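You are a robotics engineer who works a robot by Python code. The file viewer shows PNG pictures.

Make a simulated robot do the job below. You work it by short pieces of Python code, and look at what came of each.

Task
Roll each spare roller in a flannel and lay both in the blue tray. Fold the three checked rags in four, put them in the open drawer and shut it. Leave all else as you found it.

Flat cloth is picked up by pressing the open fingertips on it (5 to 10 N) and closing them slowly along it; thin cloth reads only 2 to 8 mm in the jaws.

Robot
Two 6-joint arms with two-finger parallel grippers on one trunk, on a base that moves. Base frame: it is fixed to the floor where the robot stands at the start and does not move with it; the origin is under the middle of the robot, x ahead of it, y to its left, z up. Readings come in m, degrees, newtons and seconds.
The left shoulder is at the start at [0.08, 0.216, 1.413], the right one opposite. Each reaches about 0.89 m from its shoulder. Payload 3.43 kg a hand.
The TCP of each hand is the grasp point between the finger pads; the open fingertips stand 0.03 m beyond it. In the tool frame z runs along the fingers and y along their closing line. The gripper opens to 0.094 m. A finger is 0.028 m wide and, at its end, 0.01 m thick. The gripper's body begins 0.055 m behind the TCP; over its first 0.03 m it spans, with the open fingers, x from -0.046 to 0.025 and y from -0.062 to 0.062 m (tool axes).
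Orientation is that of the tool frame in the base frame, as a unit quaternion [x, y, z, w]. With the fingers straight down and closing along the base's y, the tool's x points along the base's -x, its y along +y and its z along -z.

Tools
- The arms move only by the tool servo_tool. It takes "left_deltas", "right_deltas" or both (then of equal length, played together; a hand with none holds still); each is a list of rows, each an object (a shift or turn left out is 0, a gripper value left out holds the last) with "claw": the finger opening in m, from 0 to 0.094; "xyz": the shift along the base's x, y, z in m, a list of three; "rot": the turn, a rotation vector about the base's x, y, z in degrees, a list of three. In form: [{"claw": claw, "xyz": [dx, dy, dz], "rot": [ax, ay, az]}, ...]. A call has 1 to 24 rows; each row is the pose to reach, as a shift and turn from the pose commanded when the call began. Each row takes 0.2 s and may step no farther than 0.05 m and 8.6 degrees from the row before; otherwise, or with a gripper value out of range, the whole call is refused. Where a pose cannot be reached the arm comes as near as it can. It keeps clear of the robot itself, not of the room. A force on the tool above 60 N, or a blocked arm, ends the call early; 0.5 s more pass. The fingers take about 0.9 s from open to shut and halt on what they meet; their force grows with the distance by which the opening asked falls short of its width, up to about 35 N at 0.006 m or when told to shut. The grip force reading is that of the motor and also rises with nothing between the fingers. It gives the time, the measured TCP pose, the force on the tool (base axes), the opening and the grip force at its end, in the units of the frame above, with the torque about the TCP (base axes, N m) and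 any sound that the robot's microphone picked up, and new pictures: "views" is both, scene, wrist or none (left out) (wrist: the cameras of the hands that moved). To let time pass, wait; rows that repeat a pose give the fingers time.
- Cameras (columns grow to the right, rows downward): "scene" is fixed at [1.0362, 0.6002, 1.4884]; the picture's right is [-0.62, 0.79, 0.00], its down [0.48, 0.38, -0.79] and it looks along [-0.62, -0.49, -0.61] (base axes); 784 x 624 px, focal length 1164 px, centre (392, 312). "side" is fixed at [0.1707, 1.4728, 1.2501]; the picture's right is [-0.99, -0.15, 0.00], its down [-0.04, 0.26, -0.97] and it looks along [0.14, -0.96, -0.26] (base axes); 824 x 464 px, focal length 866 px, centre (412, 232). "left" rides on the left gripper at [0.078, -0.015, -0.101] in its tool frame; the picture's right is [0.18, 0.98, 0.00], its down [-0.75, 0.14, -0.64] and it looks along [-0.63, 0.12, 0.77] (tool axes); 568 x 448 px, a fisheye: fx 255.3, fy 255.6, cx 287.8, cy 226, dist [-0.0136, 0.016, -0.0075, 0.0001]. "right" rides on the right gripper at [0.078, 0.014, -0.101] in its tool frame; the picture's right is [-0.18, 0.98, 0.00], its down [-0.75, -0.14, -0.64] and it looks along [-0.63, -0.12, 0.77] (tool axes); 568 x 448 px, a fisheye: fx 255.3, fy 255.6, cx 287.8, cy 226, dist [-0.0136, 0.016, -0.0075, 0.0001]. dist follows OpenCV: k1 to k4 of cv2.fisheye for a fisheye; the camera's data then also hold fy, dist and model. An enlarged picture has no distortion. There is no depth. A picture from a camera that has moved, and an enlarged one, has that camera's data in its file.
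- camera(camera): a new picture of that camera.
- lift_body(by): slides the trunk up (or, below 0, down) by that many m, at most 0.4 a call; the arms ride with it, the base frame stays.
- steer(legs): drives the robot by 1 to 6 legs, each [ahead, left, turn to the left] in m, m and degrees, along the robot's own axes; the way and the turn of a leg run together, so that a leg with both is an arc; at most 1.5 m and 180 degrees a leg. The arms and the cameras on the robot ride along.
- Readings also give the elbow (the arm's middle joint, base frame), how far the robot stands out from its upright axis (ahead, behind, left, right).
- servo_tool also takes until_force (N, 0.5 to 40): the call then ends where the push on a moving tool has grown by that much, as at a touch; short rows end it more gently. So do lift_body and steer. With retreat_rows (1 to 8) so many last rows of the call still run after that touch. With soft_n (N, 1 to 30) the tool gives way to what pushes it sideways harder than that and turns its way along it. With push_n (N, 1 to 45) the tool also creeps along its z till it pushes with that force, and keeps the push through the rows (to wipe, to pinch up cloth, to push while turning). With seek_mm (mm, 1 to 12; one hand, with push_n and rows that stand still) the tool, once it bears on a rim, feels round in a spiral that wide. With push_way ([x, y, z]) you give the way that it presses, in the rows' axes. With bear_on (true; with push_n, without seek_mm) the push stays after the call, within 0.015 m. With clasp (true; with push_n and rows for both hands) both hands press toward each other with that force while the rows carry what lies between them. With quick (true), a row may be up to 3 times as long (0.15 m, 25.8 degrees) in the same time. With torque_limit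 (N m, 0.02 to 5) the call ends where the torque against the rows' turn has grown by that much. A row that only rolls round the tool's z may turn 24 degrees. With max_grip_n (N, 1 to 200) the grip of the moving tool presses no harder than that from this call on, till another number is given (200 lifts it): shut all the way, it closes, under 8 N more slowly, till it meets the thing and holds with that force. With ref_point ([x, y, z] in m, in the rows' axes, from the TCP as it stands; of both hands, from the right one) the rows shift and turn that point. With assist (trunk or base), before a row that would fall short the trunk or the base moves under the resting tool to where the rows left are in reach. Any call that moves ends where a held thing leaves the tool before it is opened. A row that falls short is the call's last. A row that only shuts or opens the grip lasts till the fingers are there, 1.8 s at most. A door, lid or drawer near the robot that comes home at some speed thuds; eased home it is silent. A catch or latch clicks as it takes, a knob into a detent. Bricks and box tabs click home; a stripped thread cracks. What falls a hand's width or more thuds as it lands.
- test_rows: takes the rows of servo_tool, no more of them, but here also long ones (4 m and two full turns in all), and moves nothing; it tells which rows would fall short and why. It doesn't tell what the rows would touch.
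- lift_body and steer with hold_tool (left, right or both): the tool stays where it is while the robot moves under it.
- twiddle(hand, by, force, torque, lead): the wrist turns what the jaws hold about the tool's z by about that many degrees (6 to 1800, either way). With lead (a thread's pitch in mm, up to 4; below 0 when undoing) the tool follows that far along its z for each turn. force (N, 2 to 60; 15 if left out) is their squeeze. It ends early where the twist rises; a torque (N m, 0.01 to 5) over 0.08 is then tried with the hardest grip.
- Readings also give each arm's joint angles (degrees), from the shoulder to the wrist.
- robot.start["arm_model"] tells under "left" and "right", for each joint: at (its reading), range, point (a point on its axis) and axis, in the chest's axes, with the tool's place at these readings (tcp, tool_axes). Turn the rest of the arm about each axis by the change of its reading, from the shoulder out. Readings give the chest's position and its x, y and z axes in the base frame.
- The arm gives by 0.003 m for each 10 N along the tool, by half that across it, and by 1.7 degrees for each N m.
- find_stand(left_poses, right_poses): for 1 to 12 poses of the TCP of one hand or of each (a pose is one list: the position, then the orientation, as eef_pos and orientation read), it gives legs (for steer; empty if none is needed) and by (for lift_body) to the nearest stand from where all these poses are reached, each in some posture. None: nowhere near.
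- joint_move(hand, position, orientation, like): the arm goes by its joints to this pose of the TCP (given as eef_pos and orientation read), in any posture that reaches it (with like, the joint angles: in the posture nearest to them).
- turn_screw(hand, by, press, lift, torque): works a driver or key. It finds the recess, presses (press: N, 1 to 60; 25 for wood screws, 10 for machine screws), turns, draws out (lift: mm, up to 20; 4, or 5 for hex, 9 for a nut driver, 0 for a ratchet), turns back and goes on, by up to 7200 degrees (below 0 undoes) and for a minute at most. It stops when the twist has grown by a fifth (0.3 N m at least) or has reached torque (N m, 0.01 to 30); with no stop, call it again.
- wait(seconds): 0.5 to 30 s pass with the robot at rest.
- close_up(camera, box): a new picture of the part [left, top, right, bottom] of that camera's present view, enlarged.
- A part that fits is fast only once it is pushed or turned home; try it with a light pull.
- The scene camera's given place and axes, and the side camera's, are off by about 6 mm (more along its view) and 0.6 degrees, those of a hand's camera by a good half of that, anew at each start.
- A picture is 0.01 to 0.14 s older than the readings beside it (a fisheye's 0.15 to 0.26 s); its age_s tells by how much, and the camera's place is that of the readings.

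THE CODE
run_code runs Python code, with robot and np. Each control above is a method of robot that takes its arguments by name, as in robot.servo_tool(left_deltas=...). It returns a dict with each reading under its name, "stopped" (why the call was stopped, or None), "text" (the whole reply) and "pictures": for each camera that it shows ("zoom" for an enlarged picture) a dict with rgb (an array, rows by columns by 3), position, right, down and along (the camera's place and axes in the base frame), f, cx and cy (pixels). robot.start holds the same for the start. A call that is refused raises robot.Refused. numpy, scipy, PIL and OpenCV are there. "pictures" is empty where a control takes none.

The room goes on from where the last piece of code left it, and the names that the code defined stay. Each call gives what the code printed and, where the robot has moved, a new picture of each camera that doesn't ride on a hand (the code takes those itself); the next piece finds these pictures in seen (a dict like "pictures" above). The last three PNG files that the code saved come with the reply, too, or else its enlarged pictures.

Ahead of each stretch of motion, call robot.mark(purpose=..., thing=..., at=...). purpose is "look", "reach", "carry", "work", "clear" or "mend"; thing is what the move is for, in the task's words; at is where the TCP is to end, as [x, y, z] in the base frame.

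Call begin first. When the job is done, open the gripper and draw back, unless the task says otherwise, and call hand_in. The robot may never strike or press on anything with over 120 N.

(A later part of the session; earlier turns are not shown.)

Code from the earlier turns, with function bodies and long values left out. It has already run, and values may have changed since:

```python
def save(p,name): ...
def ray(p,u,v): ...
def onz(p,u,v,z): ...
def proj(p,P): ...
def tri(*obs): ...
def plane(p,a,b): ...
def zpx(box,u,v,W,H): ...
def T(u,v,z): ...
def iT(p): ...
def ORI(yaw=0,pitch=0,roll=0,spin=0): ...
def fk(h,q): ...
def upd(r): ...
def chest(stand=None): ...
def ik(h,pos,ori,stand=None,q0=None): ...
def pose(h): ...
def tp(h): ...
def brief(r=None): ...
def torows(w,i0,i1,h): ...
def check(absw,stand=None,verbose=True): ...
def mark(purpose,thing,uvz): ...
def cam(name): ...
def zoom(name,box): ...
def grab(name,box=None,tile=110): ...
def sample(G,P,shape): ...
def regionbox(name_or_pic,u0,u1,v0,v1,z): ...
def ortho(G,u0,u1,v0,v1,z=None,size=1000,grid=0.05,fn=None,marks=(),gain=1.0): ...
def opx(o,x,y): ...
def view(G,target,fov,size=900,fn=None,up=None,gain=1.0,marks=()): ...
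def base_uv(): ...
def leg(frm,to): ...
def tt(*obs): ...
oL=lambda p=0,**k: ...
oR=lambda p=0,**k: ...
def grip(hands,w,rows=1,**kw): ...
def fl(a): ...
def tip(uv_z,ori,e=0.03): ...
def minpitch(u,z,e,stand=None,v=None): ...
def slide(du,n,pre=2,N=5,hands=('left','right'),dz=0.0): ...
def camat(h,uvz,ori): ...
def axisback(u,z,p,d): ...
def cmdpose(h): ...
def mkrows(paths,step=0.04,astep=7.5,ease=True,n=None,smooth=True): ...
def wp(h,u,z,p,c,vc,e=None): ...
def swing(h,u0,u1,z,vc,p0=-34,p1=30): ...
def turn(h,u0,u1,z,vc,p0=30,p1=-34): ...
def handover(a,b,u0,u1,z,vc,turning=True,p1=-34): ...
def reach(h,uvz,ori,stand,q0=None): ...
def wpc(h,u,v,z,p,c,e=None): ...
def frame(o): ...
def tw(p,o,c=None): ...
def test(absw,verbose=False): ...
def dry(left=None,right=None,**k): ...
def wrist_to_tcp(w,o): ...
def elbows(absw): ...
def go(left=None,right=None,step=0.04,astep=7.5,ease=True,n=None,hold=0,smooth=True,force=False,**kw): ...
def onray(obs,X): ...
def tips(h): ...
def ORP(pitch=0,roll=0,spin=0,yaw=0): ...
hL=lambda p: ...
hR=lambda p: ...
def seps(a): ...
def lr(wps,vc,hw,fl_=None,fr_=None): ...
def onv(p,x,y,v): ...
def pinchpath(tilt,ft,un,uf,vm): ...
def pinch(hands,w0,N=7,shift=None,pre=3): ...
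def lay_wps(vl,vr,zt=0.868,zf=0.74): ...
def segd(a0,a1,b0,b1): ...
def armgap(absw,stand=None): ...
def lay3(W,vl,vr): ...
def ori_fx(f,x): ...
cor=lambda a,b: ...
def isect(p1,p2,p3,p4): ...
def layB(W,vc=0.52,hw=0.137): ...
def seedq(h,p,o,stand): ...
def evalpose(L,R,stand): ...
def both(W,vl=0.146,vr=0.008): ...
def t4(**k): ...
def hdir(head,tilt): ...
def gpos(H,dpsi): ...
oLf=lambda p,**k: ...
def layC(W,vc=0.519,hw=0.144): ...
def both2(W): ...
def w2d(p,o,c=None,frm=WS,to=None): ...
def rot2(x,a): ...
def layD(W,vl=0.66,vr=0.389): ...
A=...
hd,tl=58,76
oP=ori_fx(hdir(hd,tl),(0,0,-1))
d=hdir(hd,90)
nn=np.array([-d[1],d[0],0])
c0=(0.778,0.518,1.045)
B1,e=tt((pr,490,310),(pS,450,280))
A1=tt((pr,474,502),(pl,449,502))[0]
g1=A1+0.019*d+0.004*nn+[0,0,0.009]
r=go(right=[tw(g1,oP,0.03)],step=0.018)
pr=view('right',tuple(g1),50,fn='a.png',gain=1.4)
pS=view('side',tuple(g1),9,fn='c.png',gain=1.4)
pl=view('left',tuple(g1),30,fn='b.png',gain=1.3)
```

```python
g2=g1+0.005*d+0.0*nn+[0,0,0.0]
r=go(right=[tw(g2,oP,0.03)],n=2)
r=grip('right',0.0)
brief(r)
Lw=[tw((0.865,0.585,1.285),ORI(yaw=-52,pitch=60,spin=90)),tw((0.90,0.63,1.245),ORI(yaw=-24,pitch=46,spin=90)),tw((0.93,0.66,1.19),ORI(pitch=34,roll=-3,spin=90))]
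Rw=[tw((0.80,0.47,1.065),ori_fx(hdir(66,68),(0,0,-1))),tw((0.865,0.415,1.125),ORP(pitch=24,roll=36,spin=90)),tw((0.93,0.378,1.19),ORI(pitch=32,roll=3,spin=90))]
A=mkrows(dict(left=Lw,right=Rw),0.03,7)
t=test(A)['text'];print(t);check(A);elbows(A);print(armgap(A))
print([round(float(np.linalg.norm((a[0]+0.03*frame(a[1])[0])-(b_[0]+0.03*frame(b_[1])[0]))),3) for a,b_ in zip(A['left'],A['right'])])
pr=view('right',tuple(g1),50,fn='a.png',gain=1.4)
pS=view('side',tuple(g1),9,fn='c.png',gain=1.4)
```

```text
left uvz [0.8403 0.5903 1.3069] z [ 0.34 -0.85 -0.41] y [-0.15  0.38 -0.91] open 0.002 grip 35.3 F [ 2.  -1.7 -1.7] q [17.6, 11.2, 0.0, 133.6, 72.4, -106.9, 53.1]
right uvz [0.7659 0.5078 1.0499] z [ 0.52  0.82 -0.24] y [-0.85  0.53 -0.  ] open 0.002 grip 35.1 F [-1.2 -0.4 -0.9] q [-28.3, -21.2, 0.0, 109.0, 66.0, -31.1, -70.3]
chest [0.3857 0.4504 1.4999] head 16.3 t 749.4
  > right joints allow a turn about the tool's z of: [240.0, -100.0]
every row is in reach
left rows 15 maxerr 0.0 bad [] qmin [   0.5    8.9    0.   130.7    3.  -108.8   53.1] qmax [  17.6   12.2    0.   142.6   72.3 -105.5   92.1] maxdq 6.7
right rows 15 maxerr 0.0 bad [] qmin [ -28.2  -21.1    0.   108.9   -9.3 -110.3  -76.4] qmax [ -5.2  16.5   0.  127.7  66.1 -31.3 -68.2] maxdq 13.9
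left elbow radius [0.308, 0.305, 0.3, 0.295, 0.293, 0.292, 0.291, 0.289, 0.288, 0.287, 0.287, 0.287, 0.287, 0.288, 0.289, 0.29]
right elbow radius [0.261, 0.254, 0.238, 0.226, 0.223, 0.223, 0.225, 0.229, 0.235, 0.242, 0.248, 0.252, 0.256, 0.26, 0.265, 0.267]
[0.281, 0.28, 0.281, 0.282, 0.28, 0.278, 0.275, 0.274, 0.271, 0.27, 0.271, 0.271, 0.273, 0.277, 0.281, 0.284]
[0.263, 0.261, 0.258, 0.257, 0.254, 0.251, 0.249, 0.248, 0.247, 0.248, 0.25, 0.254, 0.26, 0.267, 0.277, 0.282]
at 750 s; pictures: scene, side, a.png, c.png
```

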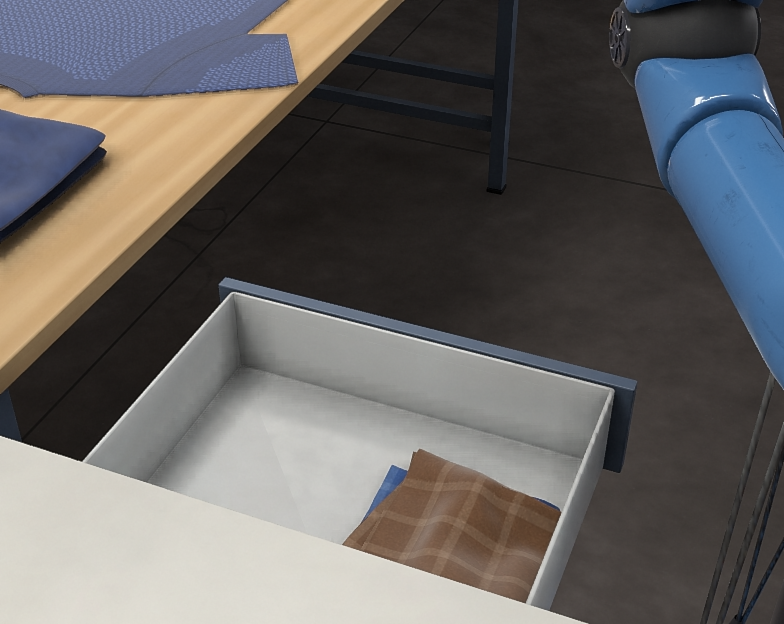

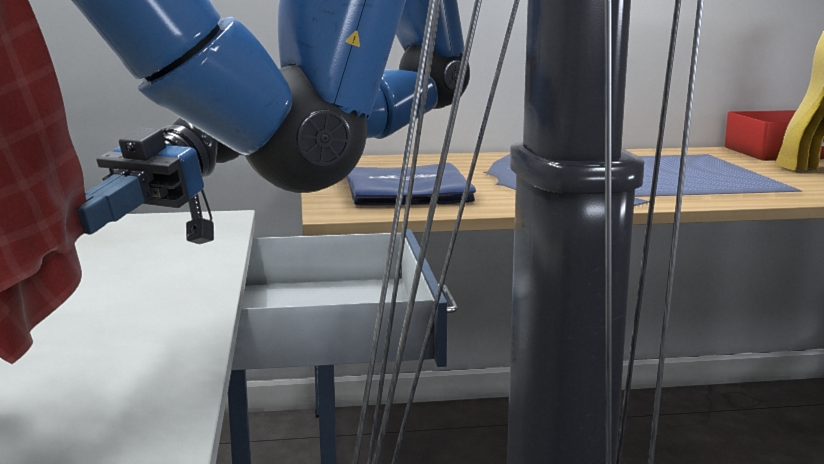

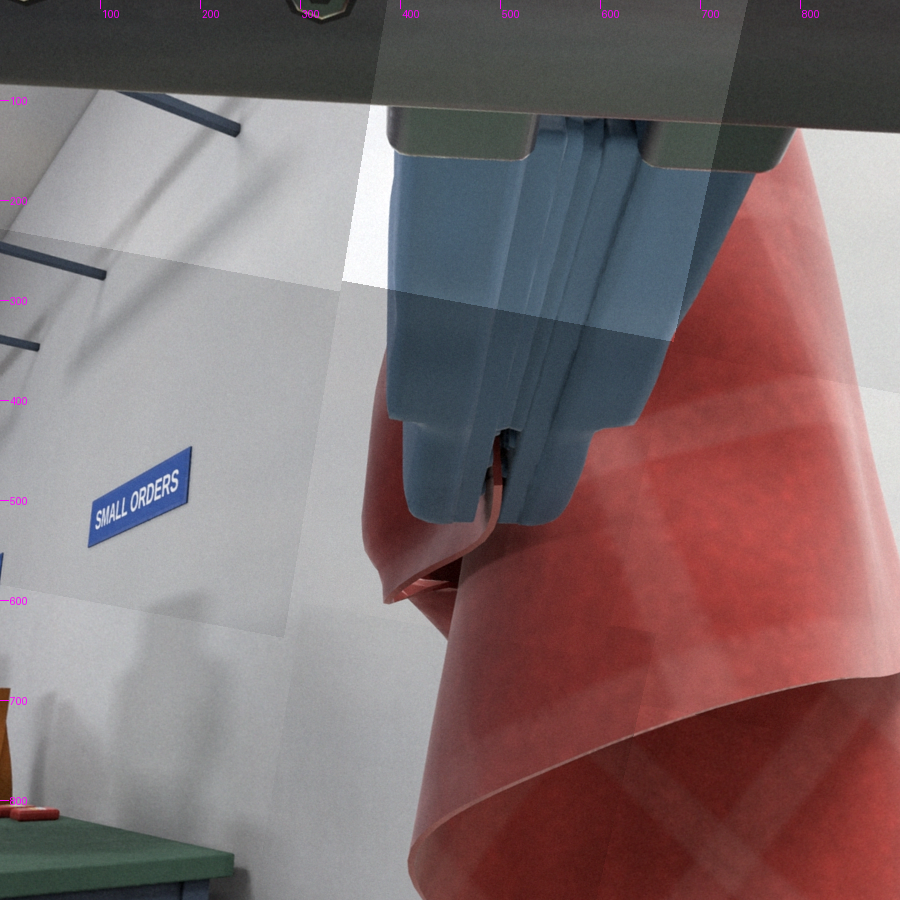

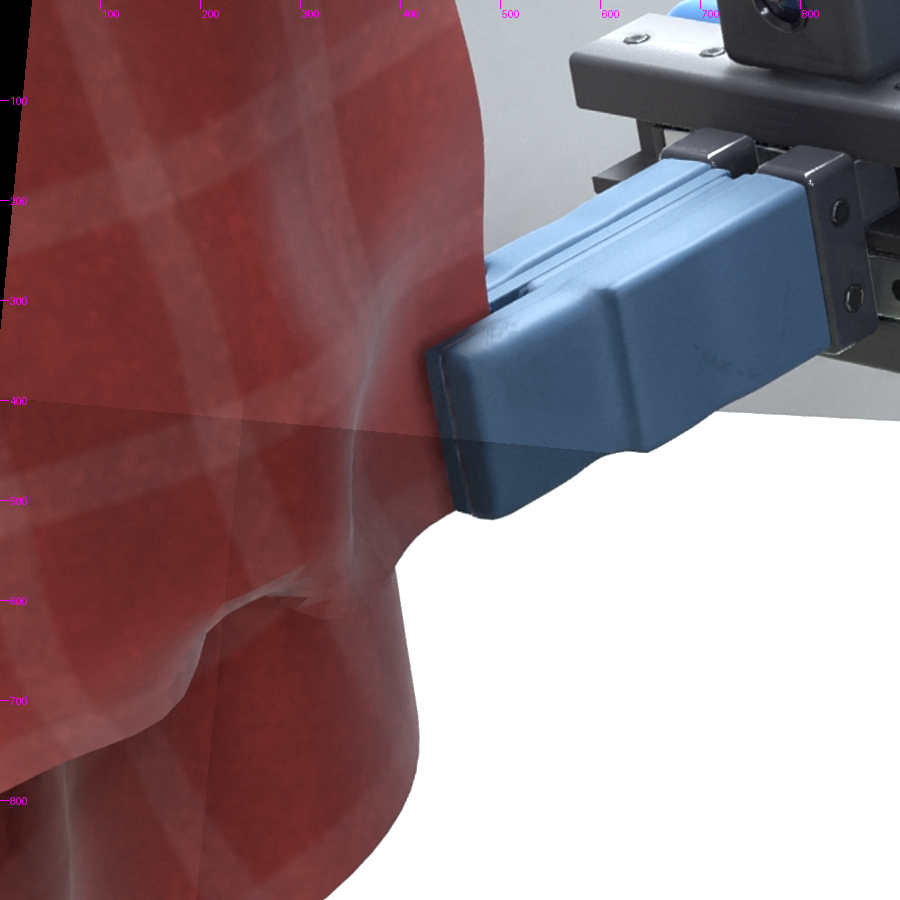

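```python
Lw[-1]=tw((0.93,0.663,1.19),ORI(pitch=34,roll=-3,spin=90));Rw[-1]=tw((0.93,0.375,1.195),ORI(pitch=33,roll=3,spin=90))
mark('mend','red checked rag',(0.93,0.375,1.195))
r=go(left=Lw,right=Rw,step=0.025,astep=6)
brief(r)
pr=view('right',tuple(tips('right')-[0,-0.02,0.14]),75,fn='b.png',gain=1.2)
pl=view('left',tuple(tips('left')-[0.0,0.06,0.15]),85,fn='a.png',gain=1.2)
```

```text
left uvz [0.913  0.6635 1.2143] z [ 0.56 -0.04 -0.82] y [-0.83 -0.03 -0.56] open 0.002 grip 35.4 F [ 0.5 -0.3 -1.5] q [0.8, 11.9, 0.0, 130.8, 3.2, -108.4, 91.7]
right uvz [0.9132 0.3735 1.2202] z [ 0.54  0.04 -0.84] y [-0.84  0.03 -0.54] open 0.002 grip 35.3 F [-0.6  1.3 -0.5] q [-20.9, 16.4, 0.0, 126.1, -9.5, -110.6, -74.0]
chest [0.3855 0.4501 1.4999] head 16.3 t 753.8
  > left joints allow a turn about the tool's z of: [260.0, -80.0]
  > right joints allow a turn about the tool's z of: [240.0, -90.0]
at 756 s; pictures: scene, side, b.png, a.png
```

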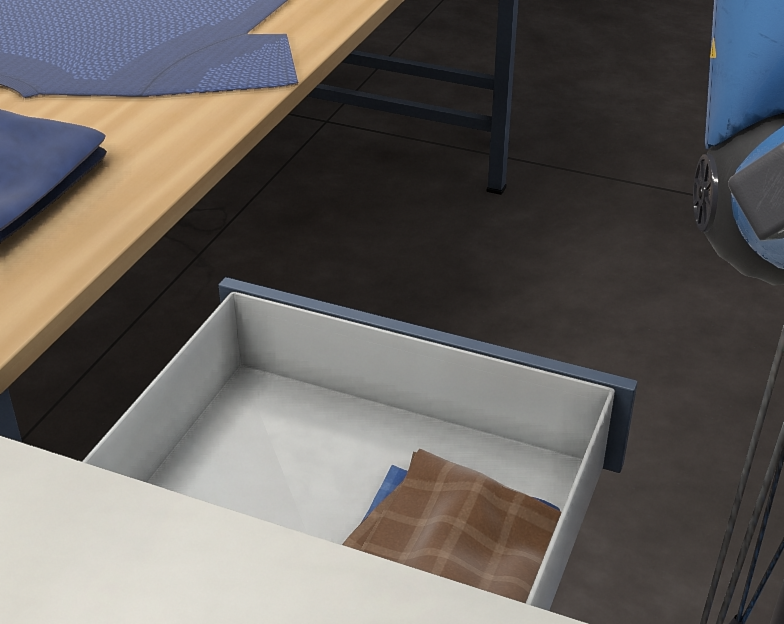

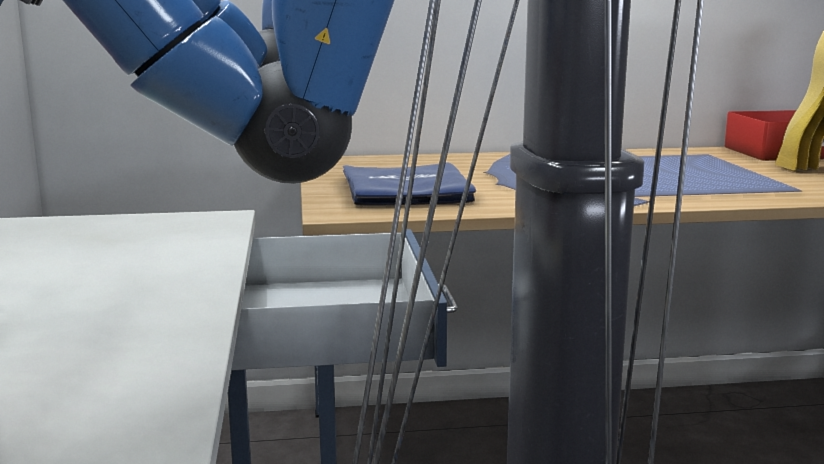

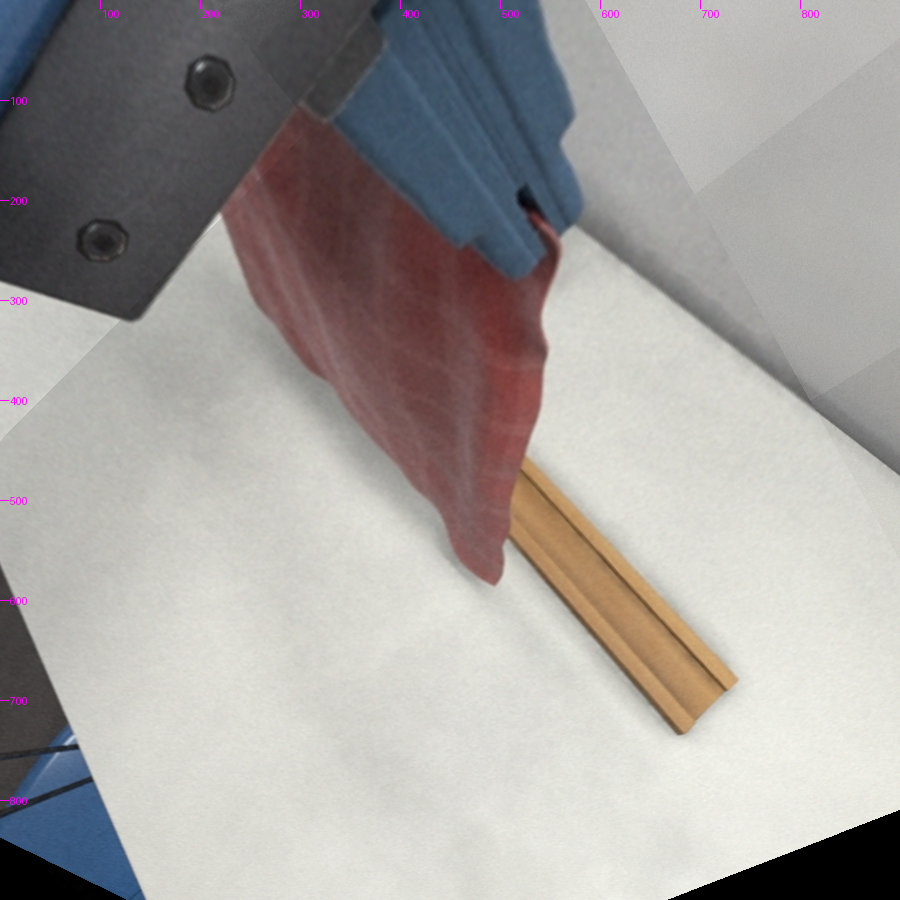

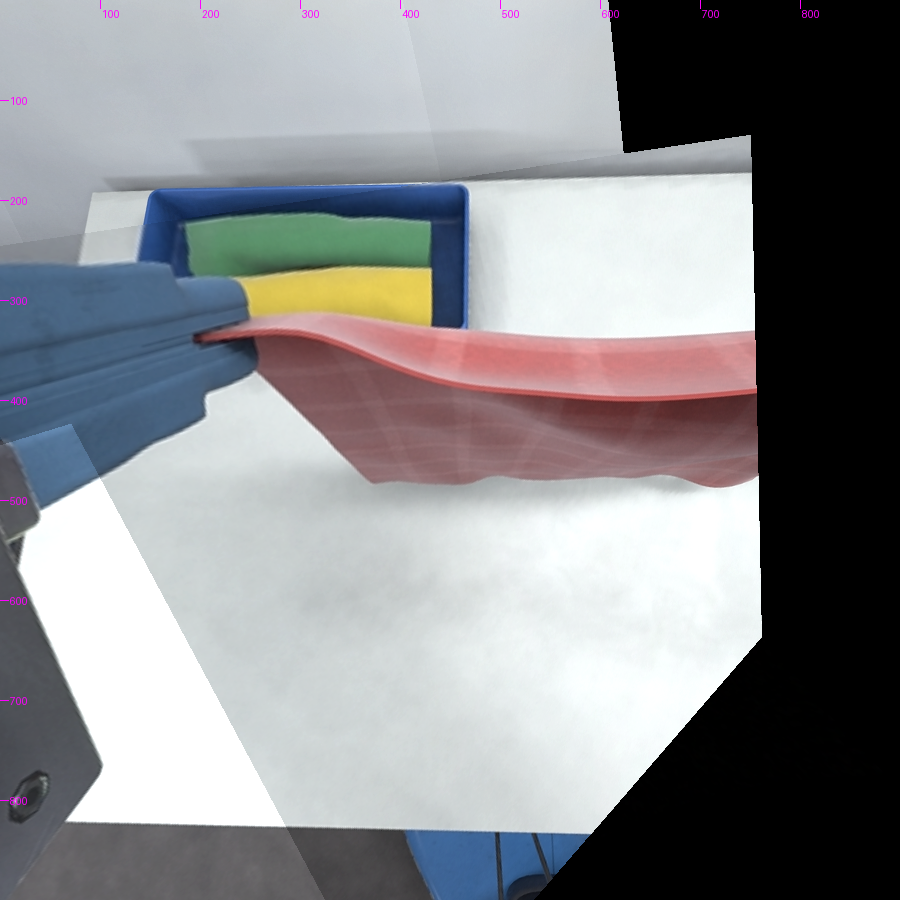

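```python
W=[(0.95,1.16,30,0.95,1.167,30),(0.92,1.137,28,0.92,1.144,28),(0.862,1.11,25,0.861,1.117,25),(0.785,1.053,21,0.783,1.06,21),(0.69,0.972,14,0.688,0.979,14)]
mark('mend','red checked rag',(0.69,0.52,0.97))
r=go(**layD(W,vl=0.665,vr=0.372),step=0.025)
brief(r)
O1=ortho('left',0.66,0.98,0.42,0.74,z=0.852,size=900,fn='a.png')
O2=ortho('right',0.66,0.98,0.28,0.60,z=0.852,size=900,fn='b.png')
pS=view('side',(0.76,0.50,0.90),16,fn='c.png',gain=1.2)
```

```text
left uvz [0.6826 0.6665 1.0014] z [ 0.24 -0.04 -0.97] y [-0.97 -0.01 -0.24] open 0.002 grip 35.3 F [ 1.5 -0.3  0.1] q [2.4, -30.0, 0.0, 132.5, 2.6, -88.6, 87.9]
right uvz [0.6809 0.3708 1.0078] z [ 0.24  0.05 -0.97] y [-0.97  0.01 -0.24] open 0.002 grip 34.7 F [ 1.5  0.6 -1.5] q [-37.0, -23.0, 0.0, 129.5, -6.1, -93.5, -53.5]
chest [0.3854 0.4504 1.4999] head 16.3 t 759.5
  > left joints allow a turn about the tool's z of: [260.0, -80.0]
  > right joints allow a turn about the tool's z of: [220.0, -110.0]
at 760 s; pictures: scene, side, a.png, b.png, c.png
```

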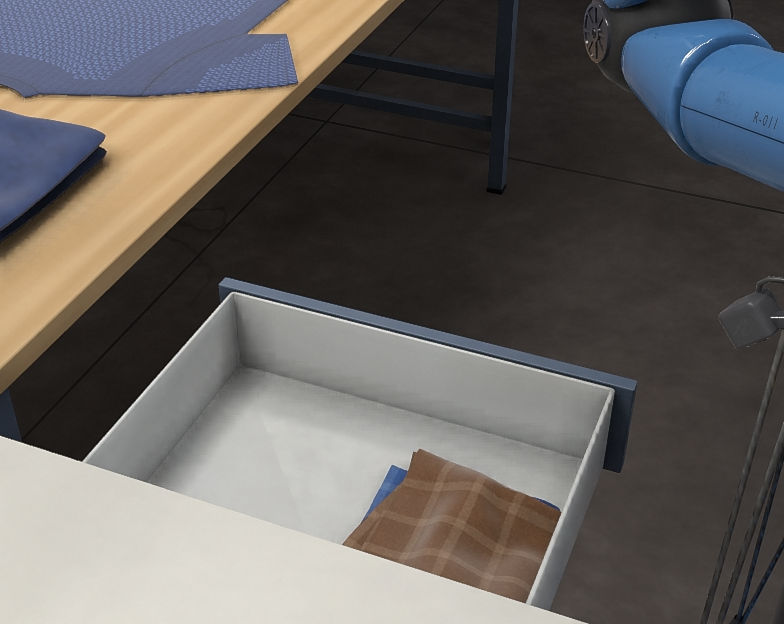

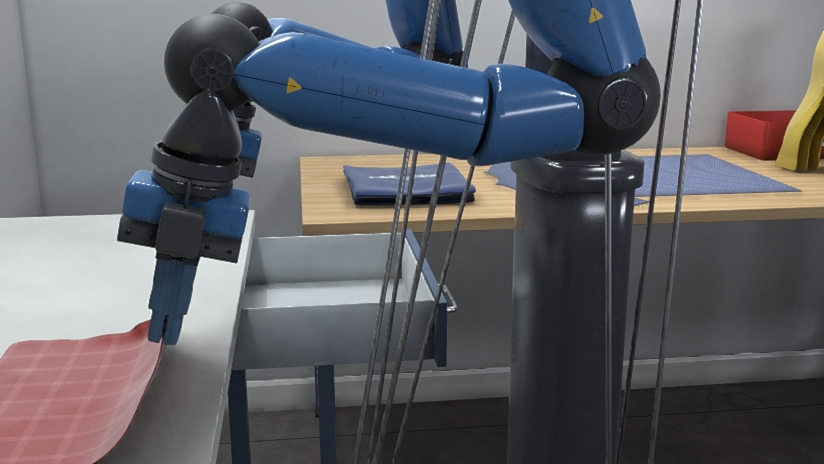

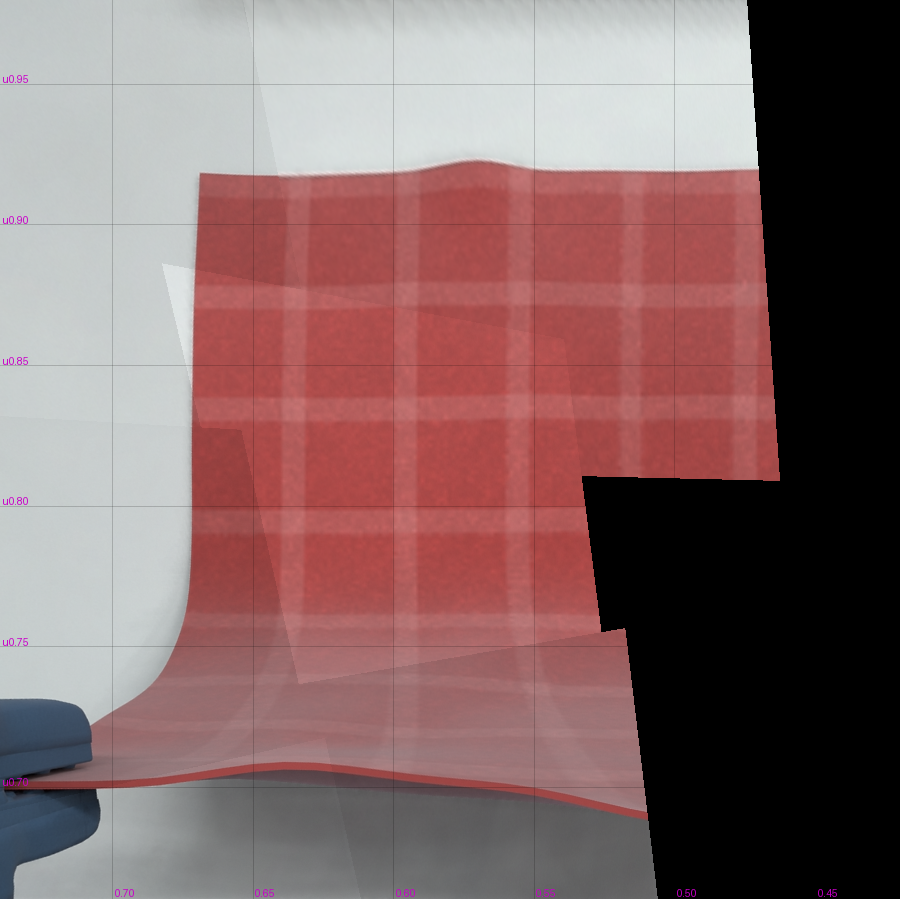

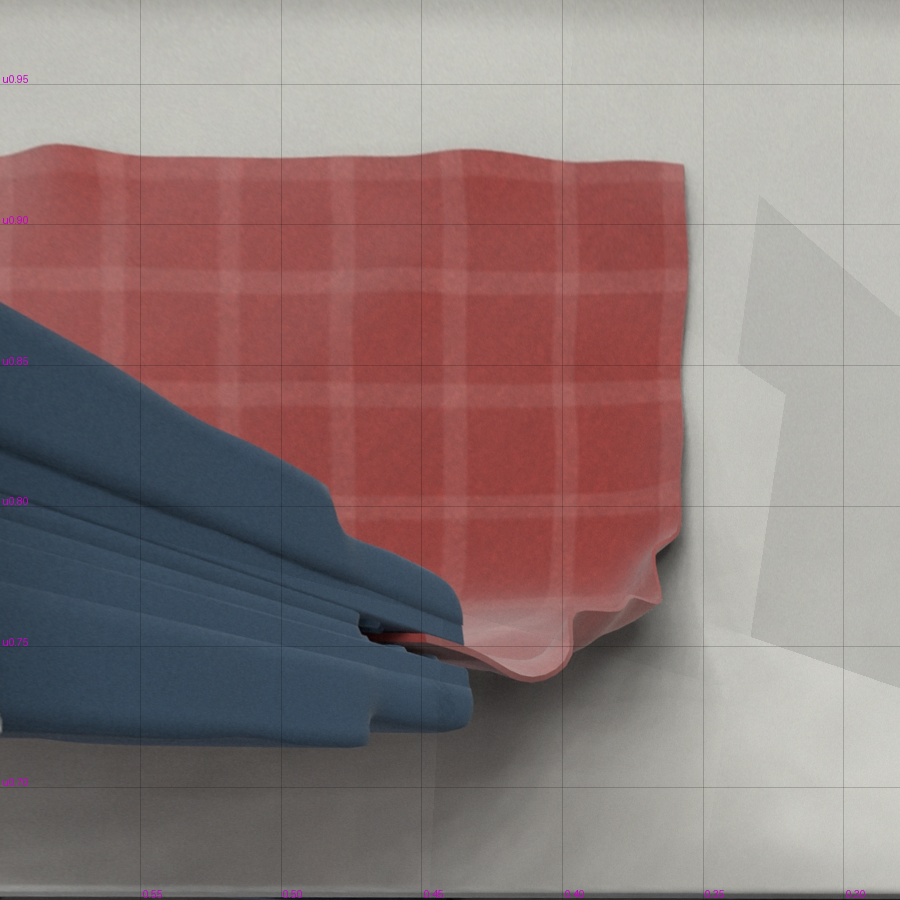

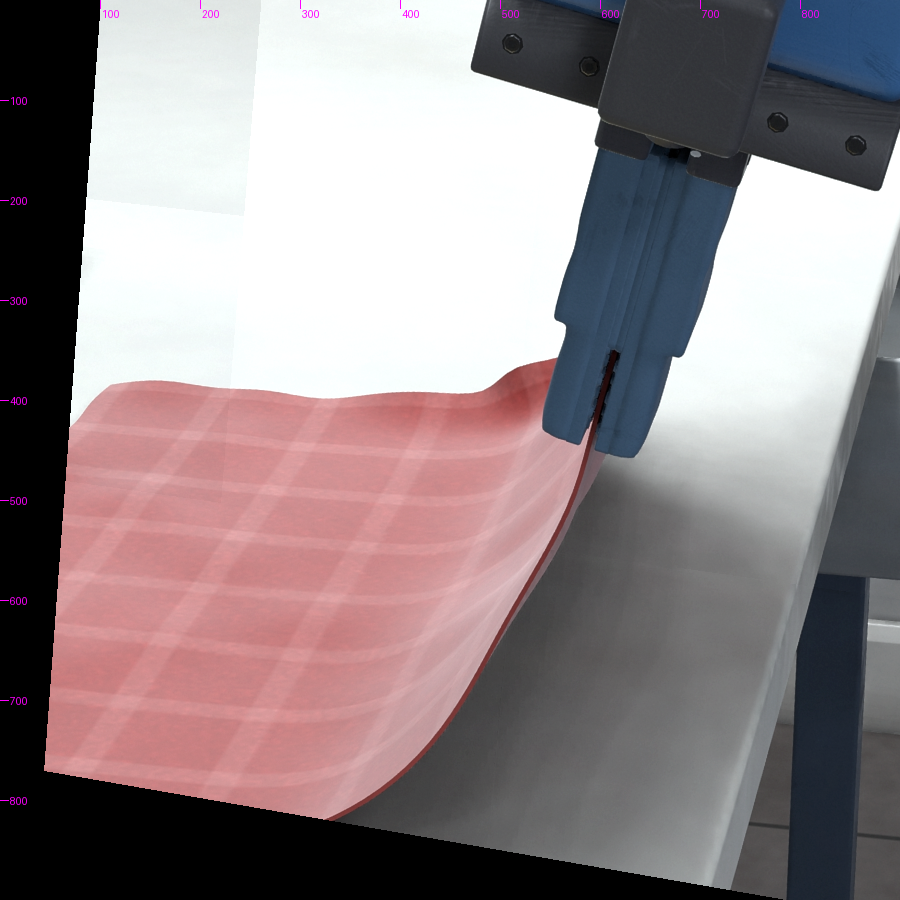

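```python
W=[(0.722,0.974,7,0.721,0.982,7),(0.76,0.968,0,0.761,0.978,0),(0.80,0.939,-9,0.805,0.947,-9),(0.84,0.899,-16,0.85,0.903,-15),(0.871,0.866,-21,0.886,0.866,-19)]
P=dict(left=[tw((ul,0.661,zl),ORI(pitch=pl_,spin=90)) for ul,zl,pl_,ur,zr,pr_ in W],right=[tw((ur,0.368,zr),ORI(pitch=pr_,spin=90)) for ul,zl,pl_,ur,zr,pr_ in W])
A=mkrows(P,0.02,6);check(A)
mark('mend','red checked rag',(0.88,0.52,0.866))
r=go(**P,step=0.02,astep=6)
brief(r)
O1=ortho('left',0.70,0.98,0.44,0.72,z=0.855,size=900,fn='a.png')
pr=view('right',(0.84,0.38,0.86),75,fn='b.png',gain=1.2)
pS=view('side',(0.80,0.52,0.87),14,fn='c.png',gain=1.2)
```

```text
left rows 14 maxerr 0.0 bad [] qmin [  -1.4  -30.     0.    52.6   -0.1 -111.2   87.7] qmax [  2.5  25.3   0.  132.5   2.8 -88.6  91.2] maxdq 9.3
right rows 14 maxerr 0.0 bad [] qmin [ -36.9  -23.     0.    43.7   -6.  -111.8  -75.5] qmax [-14.8  30.9   0.  129.4   4.8 -93.  -53.6] maxdq 11.0
left uvz [0.8818 0.661  0.8943] z [-0.36  0.   -0.93] y [-0.93 -0.    0.36] open 0.002 grip 35.4 F [-1.7 -0.2 -0.9] q [-0.8, 25.4, 0.0, 52.3, 0.2, -99.0, 90.7]
right uvz [0.8959 0.3676 0.8946] z [-0.32  0.   -0.95] y [-0.95 -0.    0.32] open 0.002 grip 34.7 F [ 0.7  1.5 -1.1] q [-14.8, 30.6, 0.0, 44.3, 4.8, -93.0, -75.5]
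chest [0.3849 0.4502 1.5   ] head 16.3 t 763.0
  > left joints allow a turn about the tool's z of: [260.0, -80.0]
  > right joints allow a turn about the tool's z of: [240.0, -90.0]
at 763 s; pictures: scene, side, a.png, b.png, c.png
```

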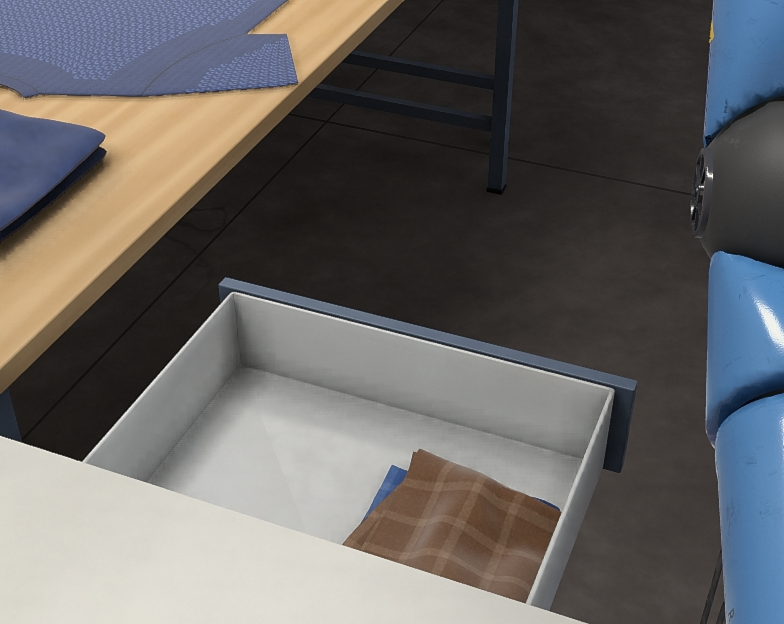

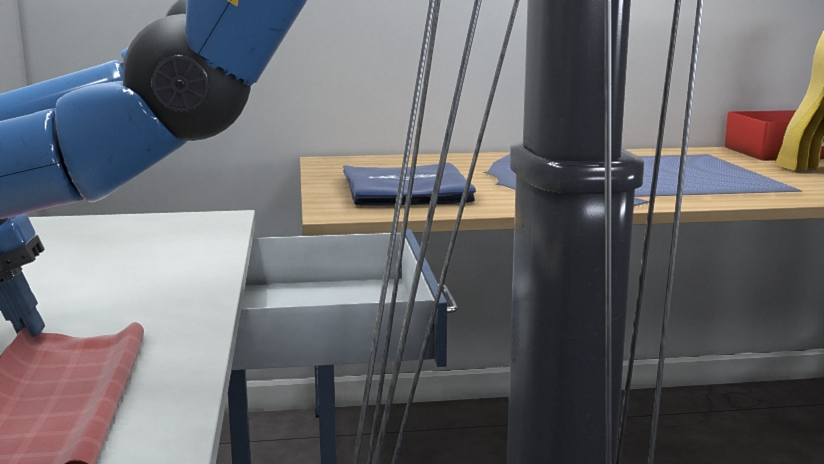

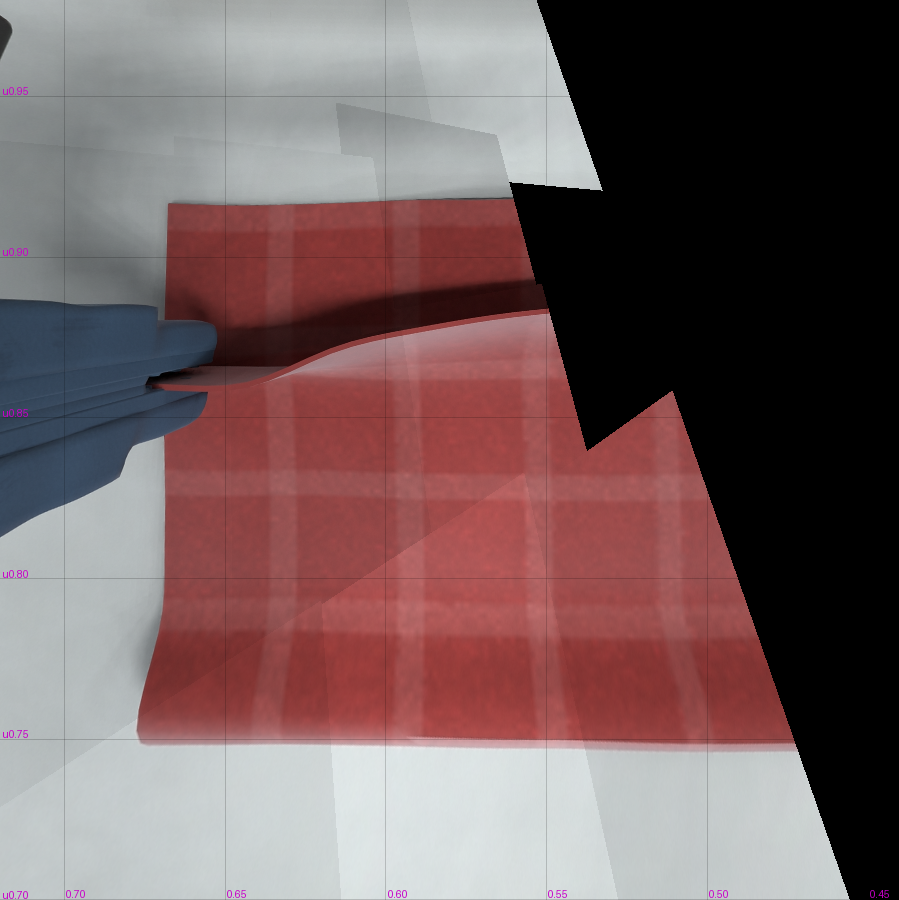

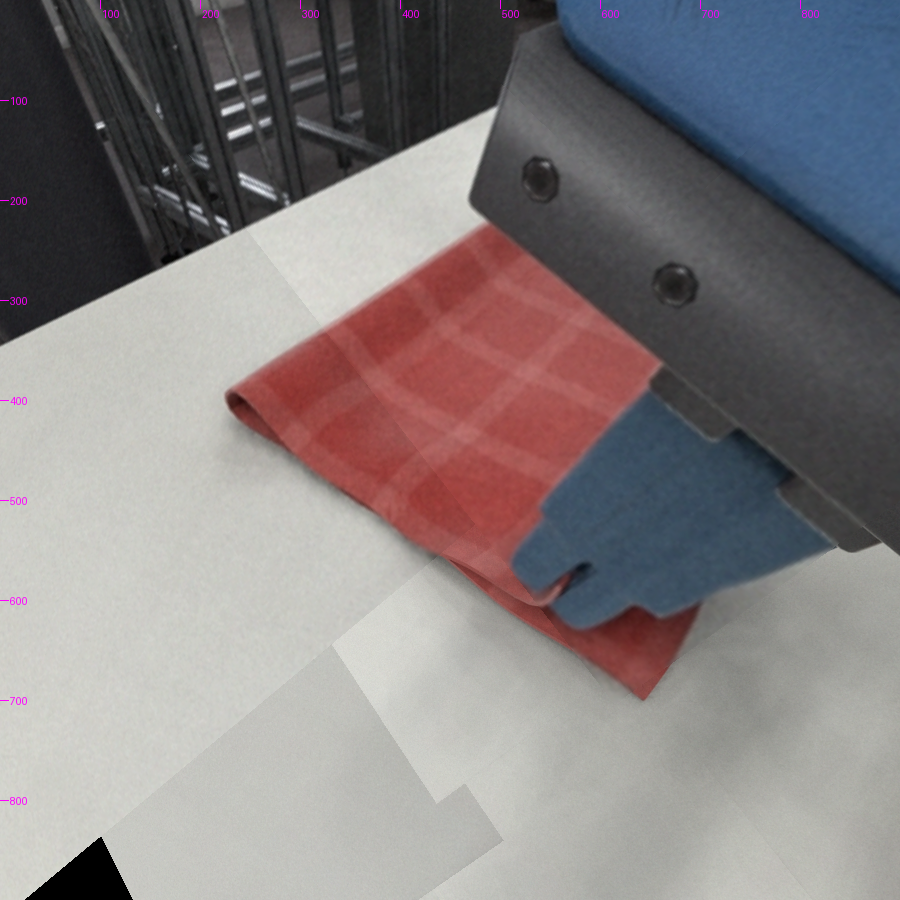

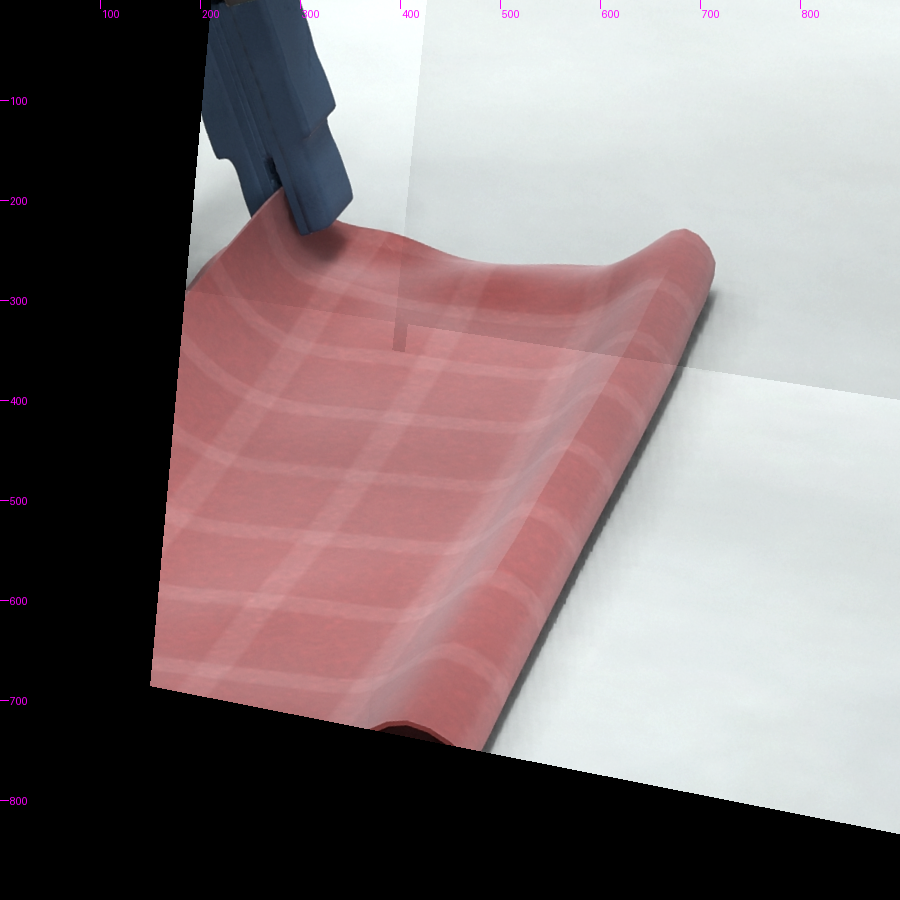

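```python
print(iT(onz(pr,643,700,0.852)),iT(onz(pr,229,400,0.865)))
import linecache,re
keys=sorted([k for k in linecache.cache if re.match(r'code\d+$',k)],key=lambda s:int(s[4:]))
print(len(keys),keys[:2],keys[-2:])
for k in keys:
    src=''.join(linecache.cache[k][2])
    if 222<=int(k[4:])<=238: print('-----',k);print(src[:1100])
```

```text
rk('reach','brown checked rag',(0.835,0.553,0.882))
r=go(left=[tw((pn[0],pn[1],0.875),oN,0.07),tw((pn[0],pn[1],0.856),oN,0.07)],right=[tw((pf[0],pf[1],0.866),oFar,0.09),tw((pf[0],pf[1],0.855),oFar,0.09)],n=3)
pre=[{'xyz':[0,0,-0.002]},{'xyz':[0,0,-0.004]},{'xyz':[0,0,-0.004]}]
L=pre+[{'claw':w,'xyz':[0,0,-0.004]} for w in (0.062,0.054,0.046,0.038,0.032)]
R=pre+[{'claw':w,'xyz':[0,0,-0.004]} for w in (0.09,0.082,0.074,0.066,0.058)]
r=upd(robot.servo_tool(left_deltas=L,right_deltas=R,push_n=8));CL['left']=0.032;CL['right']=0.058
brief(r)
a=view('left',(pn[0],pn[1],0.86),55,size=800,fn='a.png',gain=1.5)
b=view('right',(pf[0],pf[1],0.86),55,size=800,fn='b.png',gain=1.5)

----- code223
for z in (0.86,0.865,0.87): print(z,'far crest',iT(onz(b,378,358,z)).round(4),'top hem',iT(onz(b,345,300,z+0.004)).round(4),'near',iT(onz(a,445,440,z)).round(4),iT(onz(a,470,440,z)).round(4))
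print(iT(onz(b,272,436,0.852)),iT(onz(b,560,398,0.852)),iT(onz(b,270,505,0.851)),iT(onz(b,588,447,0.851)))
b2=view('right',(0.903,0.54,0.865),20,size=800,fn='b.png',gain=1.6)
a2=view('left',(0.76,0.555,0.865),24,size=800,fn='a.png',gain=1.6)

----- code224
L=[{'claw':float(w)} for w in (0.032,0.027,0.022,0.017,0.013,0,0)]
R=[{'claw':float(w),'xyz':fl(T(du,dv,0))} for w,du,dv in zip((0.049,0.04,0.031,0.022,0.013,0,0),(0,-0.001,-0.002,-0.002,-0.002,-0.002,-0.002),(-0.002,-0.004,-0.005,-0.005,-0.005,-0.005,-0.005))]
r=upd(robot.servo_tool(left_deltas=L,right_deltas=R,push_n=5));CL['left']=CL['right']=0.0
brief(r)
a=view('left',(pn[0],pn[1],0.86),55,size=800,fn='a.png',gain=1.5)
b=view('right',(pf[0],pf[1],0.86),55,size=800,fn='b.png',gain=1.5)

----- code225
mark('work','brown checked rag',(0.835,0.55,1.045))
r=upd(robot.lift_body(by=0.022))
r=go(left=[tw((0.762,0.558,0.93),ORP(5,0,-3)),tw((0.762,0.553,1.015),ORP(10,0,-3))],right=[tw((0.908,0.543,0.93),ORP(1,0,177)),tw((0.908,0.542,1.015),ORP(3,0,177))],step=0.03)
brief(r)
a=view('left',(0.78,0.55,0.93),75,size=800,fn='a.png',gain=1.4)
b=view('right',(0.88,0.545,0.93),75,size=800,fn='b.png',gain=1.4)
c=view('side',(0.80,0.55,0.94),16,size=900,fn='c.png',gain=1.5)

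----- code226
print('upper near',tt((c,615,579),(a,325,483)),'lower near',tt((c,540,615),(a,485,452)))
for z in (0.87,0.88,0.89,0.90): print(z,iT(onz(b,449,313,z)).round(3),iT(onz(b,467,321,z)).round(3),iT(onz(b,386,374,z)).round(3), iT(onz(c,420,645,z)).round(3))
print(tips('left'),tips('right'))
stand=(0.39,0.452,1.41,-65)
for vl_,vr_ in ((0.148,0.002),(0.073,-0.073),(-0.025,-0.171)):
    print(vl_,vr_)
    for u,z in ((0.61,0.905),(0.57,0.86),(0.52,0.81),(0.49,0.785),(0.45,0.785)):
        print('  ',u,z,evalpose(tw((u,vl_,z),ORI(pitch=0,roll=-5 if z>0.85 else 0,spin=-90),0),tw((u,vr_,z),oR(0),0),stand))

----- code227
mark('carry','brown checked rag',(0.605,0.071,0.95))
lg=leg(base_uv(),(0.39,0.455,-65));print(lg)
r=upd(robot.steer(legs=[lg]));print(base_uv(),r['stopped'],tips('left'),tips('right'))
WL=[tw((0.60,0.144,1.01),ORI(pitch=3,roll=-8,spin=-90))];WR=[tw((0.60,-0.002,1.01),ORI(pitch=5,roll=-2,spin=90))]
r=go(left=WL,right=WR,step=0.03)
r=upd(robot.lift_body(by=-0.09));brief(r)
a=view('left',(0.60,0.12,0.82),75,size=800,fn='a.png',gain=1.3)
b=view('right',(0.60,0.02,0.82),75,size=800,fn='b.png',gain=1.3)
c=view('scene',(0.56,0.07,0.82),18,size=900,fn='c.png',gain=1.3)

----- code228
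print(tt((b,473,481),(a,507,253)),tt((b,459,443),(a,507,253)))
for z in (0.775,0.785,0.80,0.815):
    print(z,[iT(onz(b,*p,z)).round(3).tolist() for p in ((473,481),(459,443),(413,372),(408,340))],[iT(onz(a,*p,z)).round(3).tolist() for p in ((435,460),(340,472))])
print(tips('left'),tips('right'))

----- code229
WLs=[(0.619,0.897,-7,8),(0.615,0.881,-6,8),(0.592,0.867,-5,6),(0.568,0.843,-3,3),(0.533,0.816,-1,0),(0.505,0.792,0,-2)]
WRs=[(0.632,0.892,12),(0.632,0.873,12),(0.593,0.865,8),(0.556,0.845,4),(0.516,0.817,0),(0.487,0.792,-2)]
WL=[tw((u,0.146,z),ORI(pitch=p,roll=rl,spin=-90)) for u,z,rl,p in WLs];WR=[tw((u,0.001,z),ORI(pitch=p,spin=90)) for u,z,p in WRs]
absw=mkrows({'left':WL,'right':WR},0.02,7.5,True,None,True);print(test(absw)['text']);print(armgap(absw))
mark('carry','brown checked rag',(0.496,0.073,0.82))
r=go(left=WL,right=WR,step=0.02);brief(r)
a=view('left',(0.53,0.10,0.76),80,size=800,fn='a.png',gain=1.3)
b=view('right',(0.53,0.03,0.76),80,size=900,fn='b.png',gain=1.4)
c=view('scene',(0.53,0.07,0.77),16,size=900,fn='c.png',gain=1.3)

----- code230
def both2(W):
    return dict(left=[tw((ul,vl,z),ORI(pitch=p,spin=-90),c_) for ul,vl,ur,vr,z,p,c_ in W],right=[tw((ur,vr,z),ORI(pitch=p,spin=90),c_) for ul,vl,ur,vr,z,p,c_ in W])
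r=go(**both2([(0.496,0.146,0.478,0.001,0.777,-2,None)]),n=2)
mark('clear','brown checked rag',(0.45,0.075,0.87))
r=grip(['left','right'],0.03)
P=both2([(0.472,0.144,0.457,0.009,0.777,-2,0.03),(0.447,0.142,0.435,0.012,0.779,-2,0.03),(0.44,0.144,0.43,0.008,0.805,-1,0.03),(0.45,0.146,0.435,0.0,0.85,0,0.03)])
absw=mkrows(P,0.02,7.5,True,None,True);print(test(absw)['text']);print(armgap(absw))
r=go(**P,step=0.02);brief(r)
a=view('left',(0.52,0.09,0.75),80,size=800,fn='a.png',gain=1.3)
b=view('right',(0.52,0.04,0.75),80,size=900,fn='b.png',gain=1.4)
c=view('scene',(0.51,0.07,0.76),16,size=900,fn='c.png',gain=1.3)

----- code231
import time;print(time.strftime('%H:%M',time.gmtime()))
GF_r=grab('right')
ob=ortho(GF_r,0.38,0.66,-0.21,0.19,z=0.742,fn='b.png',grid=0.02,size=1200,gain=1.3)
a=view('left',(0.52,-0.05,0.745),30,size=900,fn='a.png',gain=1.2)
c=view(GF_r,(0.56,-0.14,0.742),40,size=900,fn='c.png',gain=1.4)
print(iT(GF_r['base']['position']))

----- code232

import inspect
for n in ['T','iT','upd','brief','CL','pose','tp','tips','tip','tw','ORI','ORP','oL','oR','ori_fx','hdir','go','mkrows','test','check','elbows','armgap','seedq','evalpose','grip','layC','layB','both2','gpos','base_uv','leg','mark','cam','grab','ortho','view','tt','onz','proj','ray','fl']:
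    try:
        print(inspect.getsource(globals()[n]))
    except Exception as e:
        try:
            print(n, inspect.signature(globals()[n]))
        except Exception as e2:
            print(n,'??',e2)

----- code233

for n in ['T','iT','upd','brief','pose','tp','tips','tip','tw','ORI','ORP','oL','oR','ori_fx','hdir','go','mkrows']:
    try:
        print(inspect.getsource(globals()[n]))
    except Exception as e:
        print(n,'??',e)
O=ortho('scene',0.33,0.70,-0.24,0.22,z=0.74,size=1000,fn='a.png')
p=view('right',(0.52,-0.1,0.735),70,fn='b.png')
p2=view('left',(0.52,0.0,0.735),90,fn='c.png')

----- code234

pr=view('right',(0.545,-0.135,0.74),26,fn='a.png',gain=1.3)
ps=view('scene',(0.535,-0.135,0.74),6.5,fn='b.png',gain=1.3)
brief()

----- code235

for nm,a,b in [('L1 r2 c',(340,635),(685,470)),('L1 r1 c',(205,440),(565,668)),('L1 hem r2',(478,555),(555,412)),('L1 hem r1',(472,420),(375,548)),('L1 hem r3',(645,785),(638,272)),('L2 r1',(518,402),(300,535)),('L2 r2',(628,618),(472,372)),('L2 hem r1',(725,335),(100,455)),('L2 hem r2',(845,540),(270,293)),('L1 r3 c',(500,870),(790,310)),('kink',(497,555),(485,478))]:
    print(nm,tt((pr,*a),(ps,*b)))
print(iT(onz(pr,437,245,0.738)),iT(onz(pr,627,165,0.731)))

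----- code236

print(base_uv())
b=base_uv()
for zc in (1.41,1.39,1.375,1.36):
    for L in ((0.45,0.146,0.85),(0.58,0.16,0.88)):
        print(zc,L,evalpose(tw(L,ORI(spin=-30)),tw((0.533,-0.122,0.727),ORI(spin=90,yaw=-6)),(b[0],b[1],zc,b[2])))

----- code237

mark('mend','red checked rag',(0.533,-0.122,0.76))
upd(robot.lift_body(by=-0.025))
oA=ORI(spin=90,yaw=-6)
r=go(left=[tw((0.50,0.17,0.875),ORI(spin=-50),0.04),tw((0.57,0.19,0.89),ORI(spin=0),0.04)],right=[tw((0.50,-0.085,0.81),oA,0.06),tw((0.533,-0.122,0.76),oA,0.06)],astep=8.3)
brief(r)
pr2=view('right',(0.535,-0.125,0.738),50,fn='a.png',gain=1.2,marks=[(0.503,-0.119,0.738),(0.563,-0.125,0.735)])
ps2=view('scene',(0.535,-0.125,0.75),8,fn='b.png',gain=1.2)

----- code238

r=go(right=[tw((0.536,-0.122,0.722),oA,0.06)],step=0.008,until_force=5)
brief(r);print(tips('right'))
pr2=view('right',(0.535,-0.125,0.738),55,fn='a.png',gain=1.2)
at 763 s; pictures: none, as the robot has not moved
```

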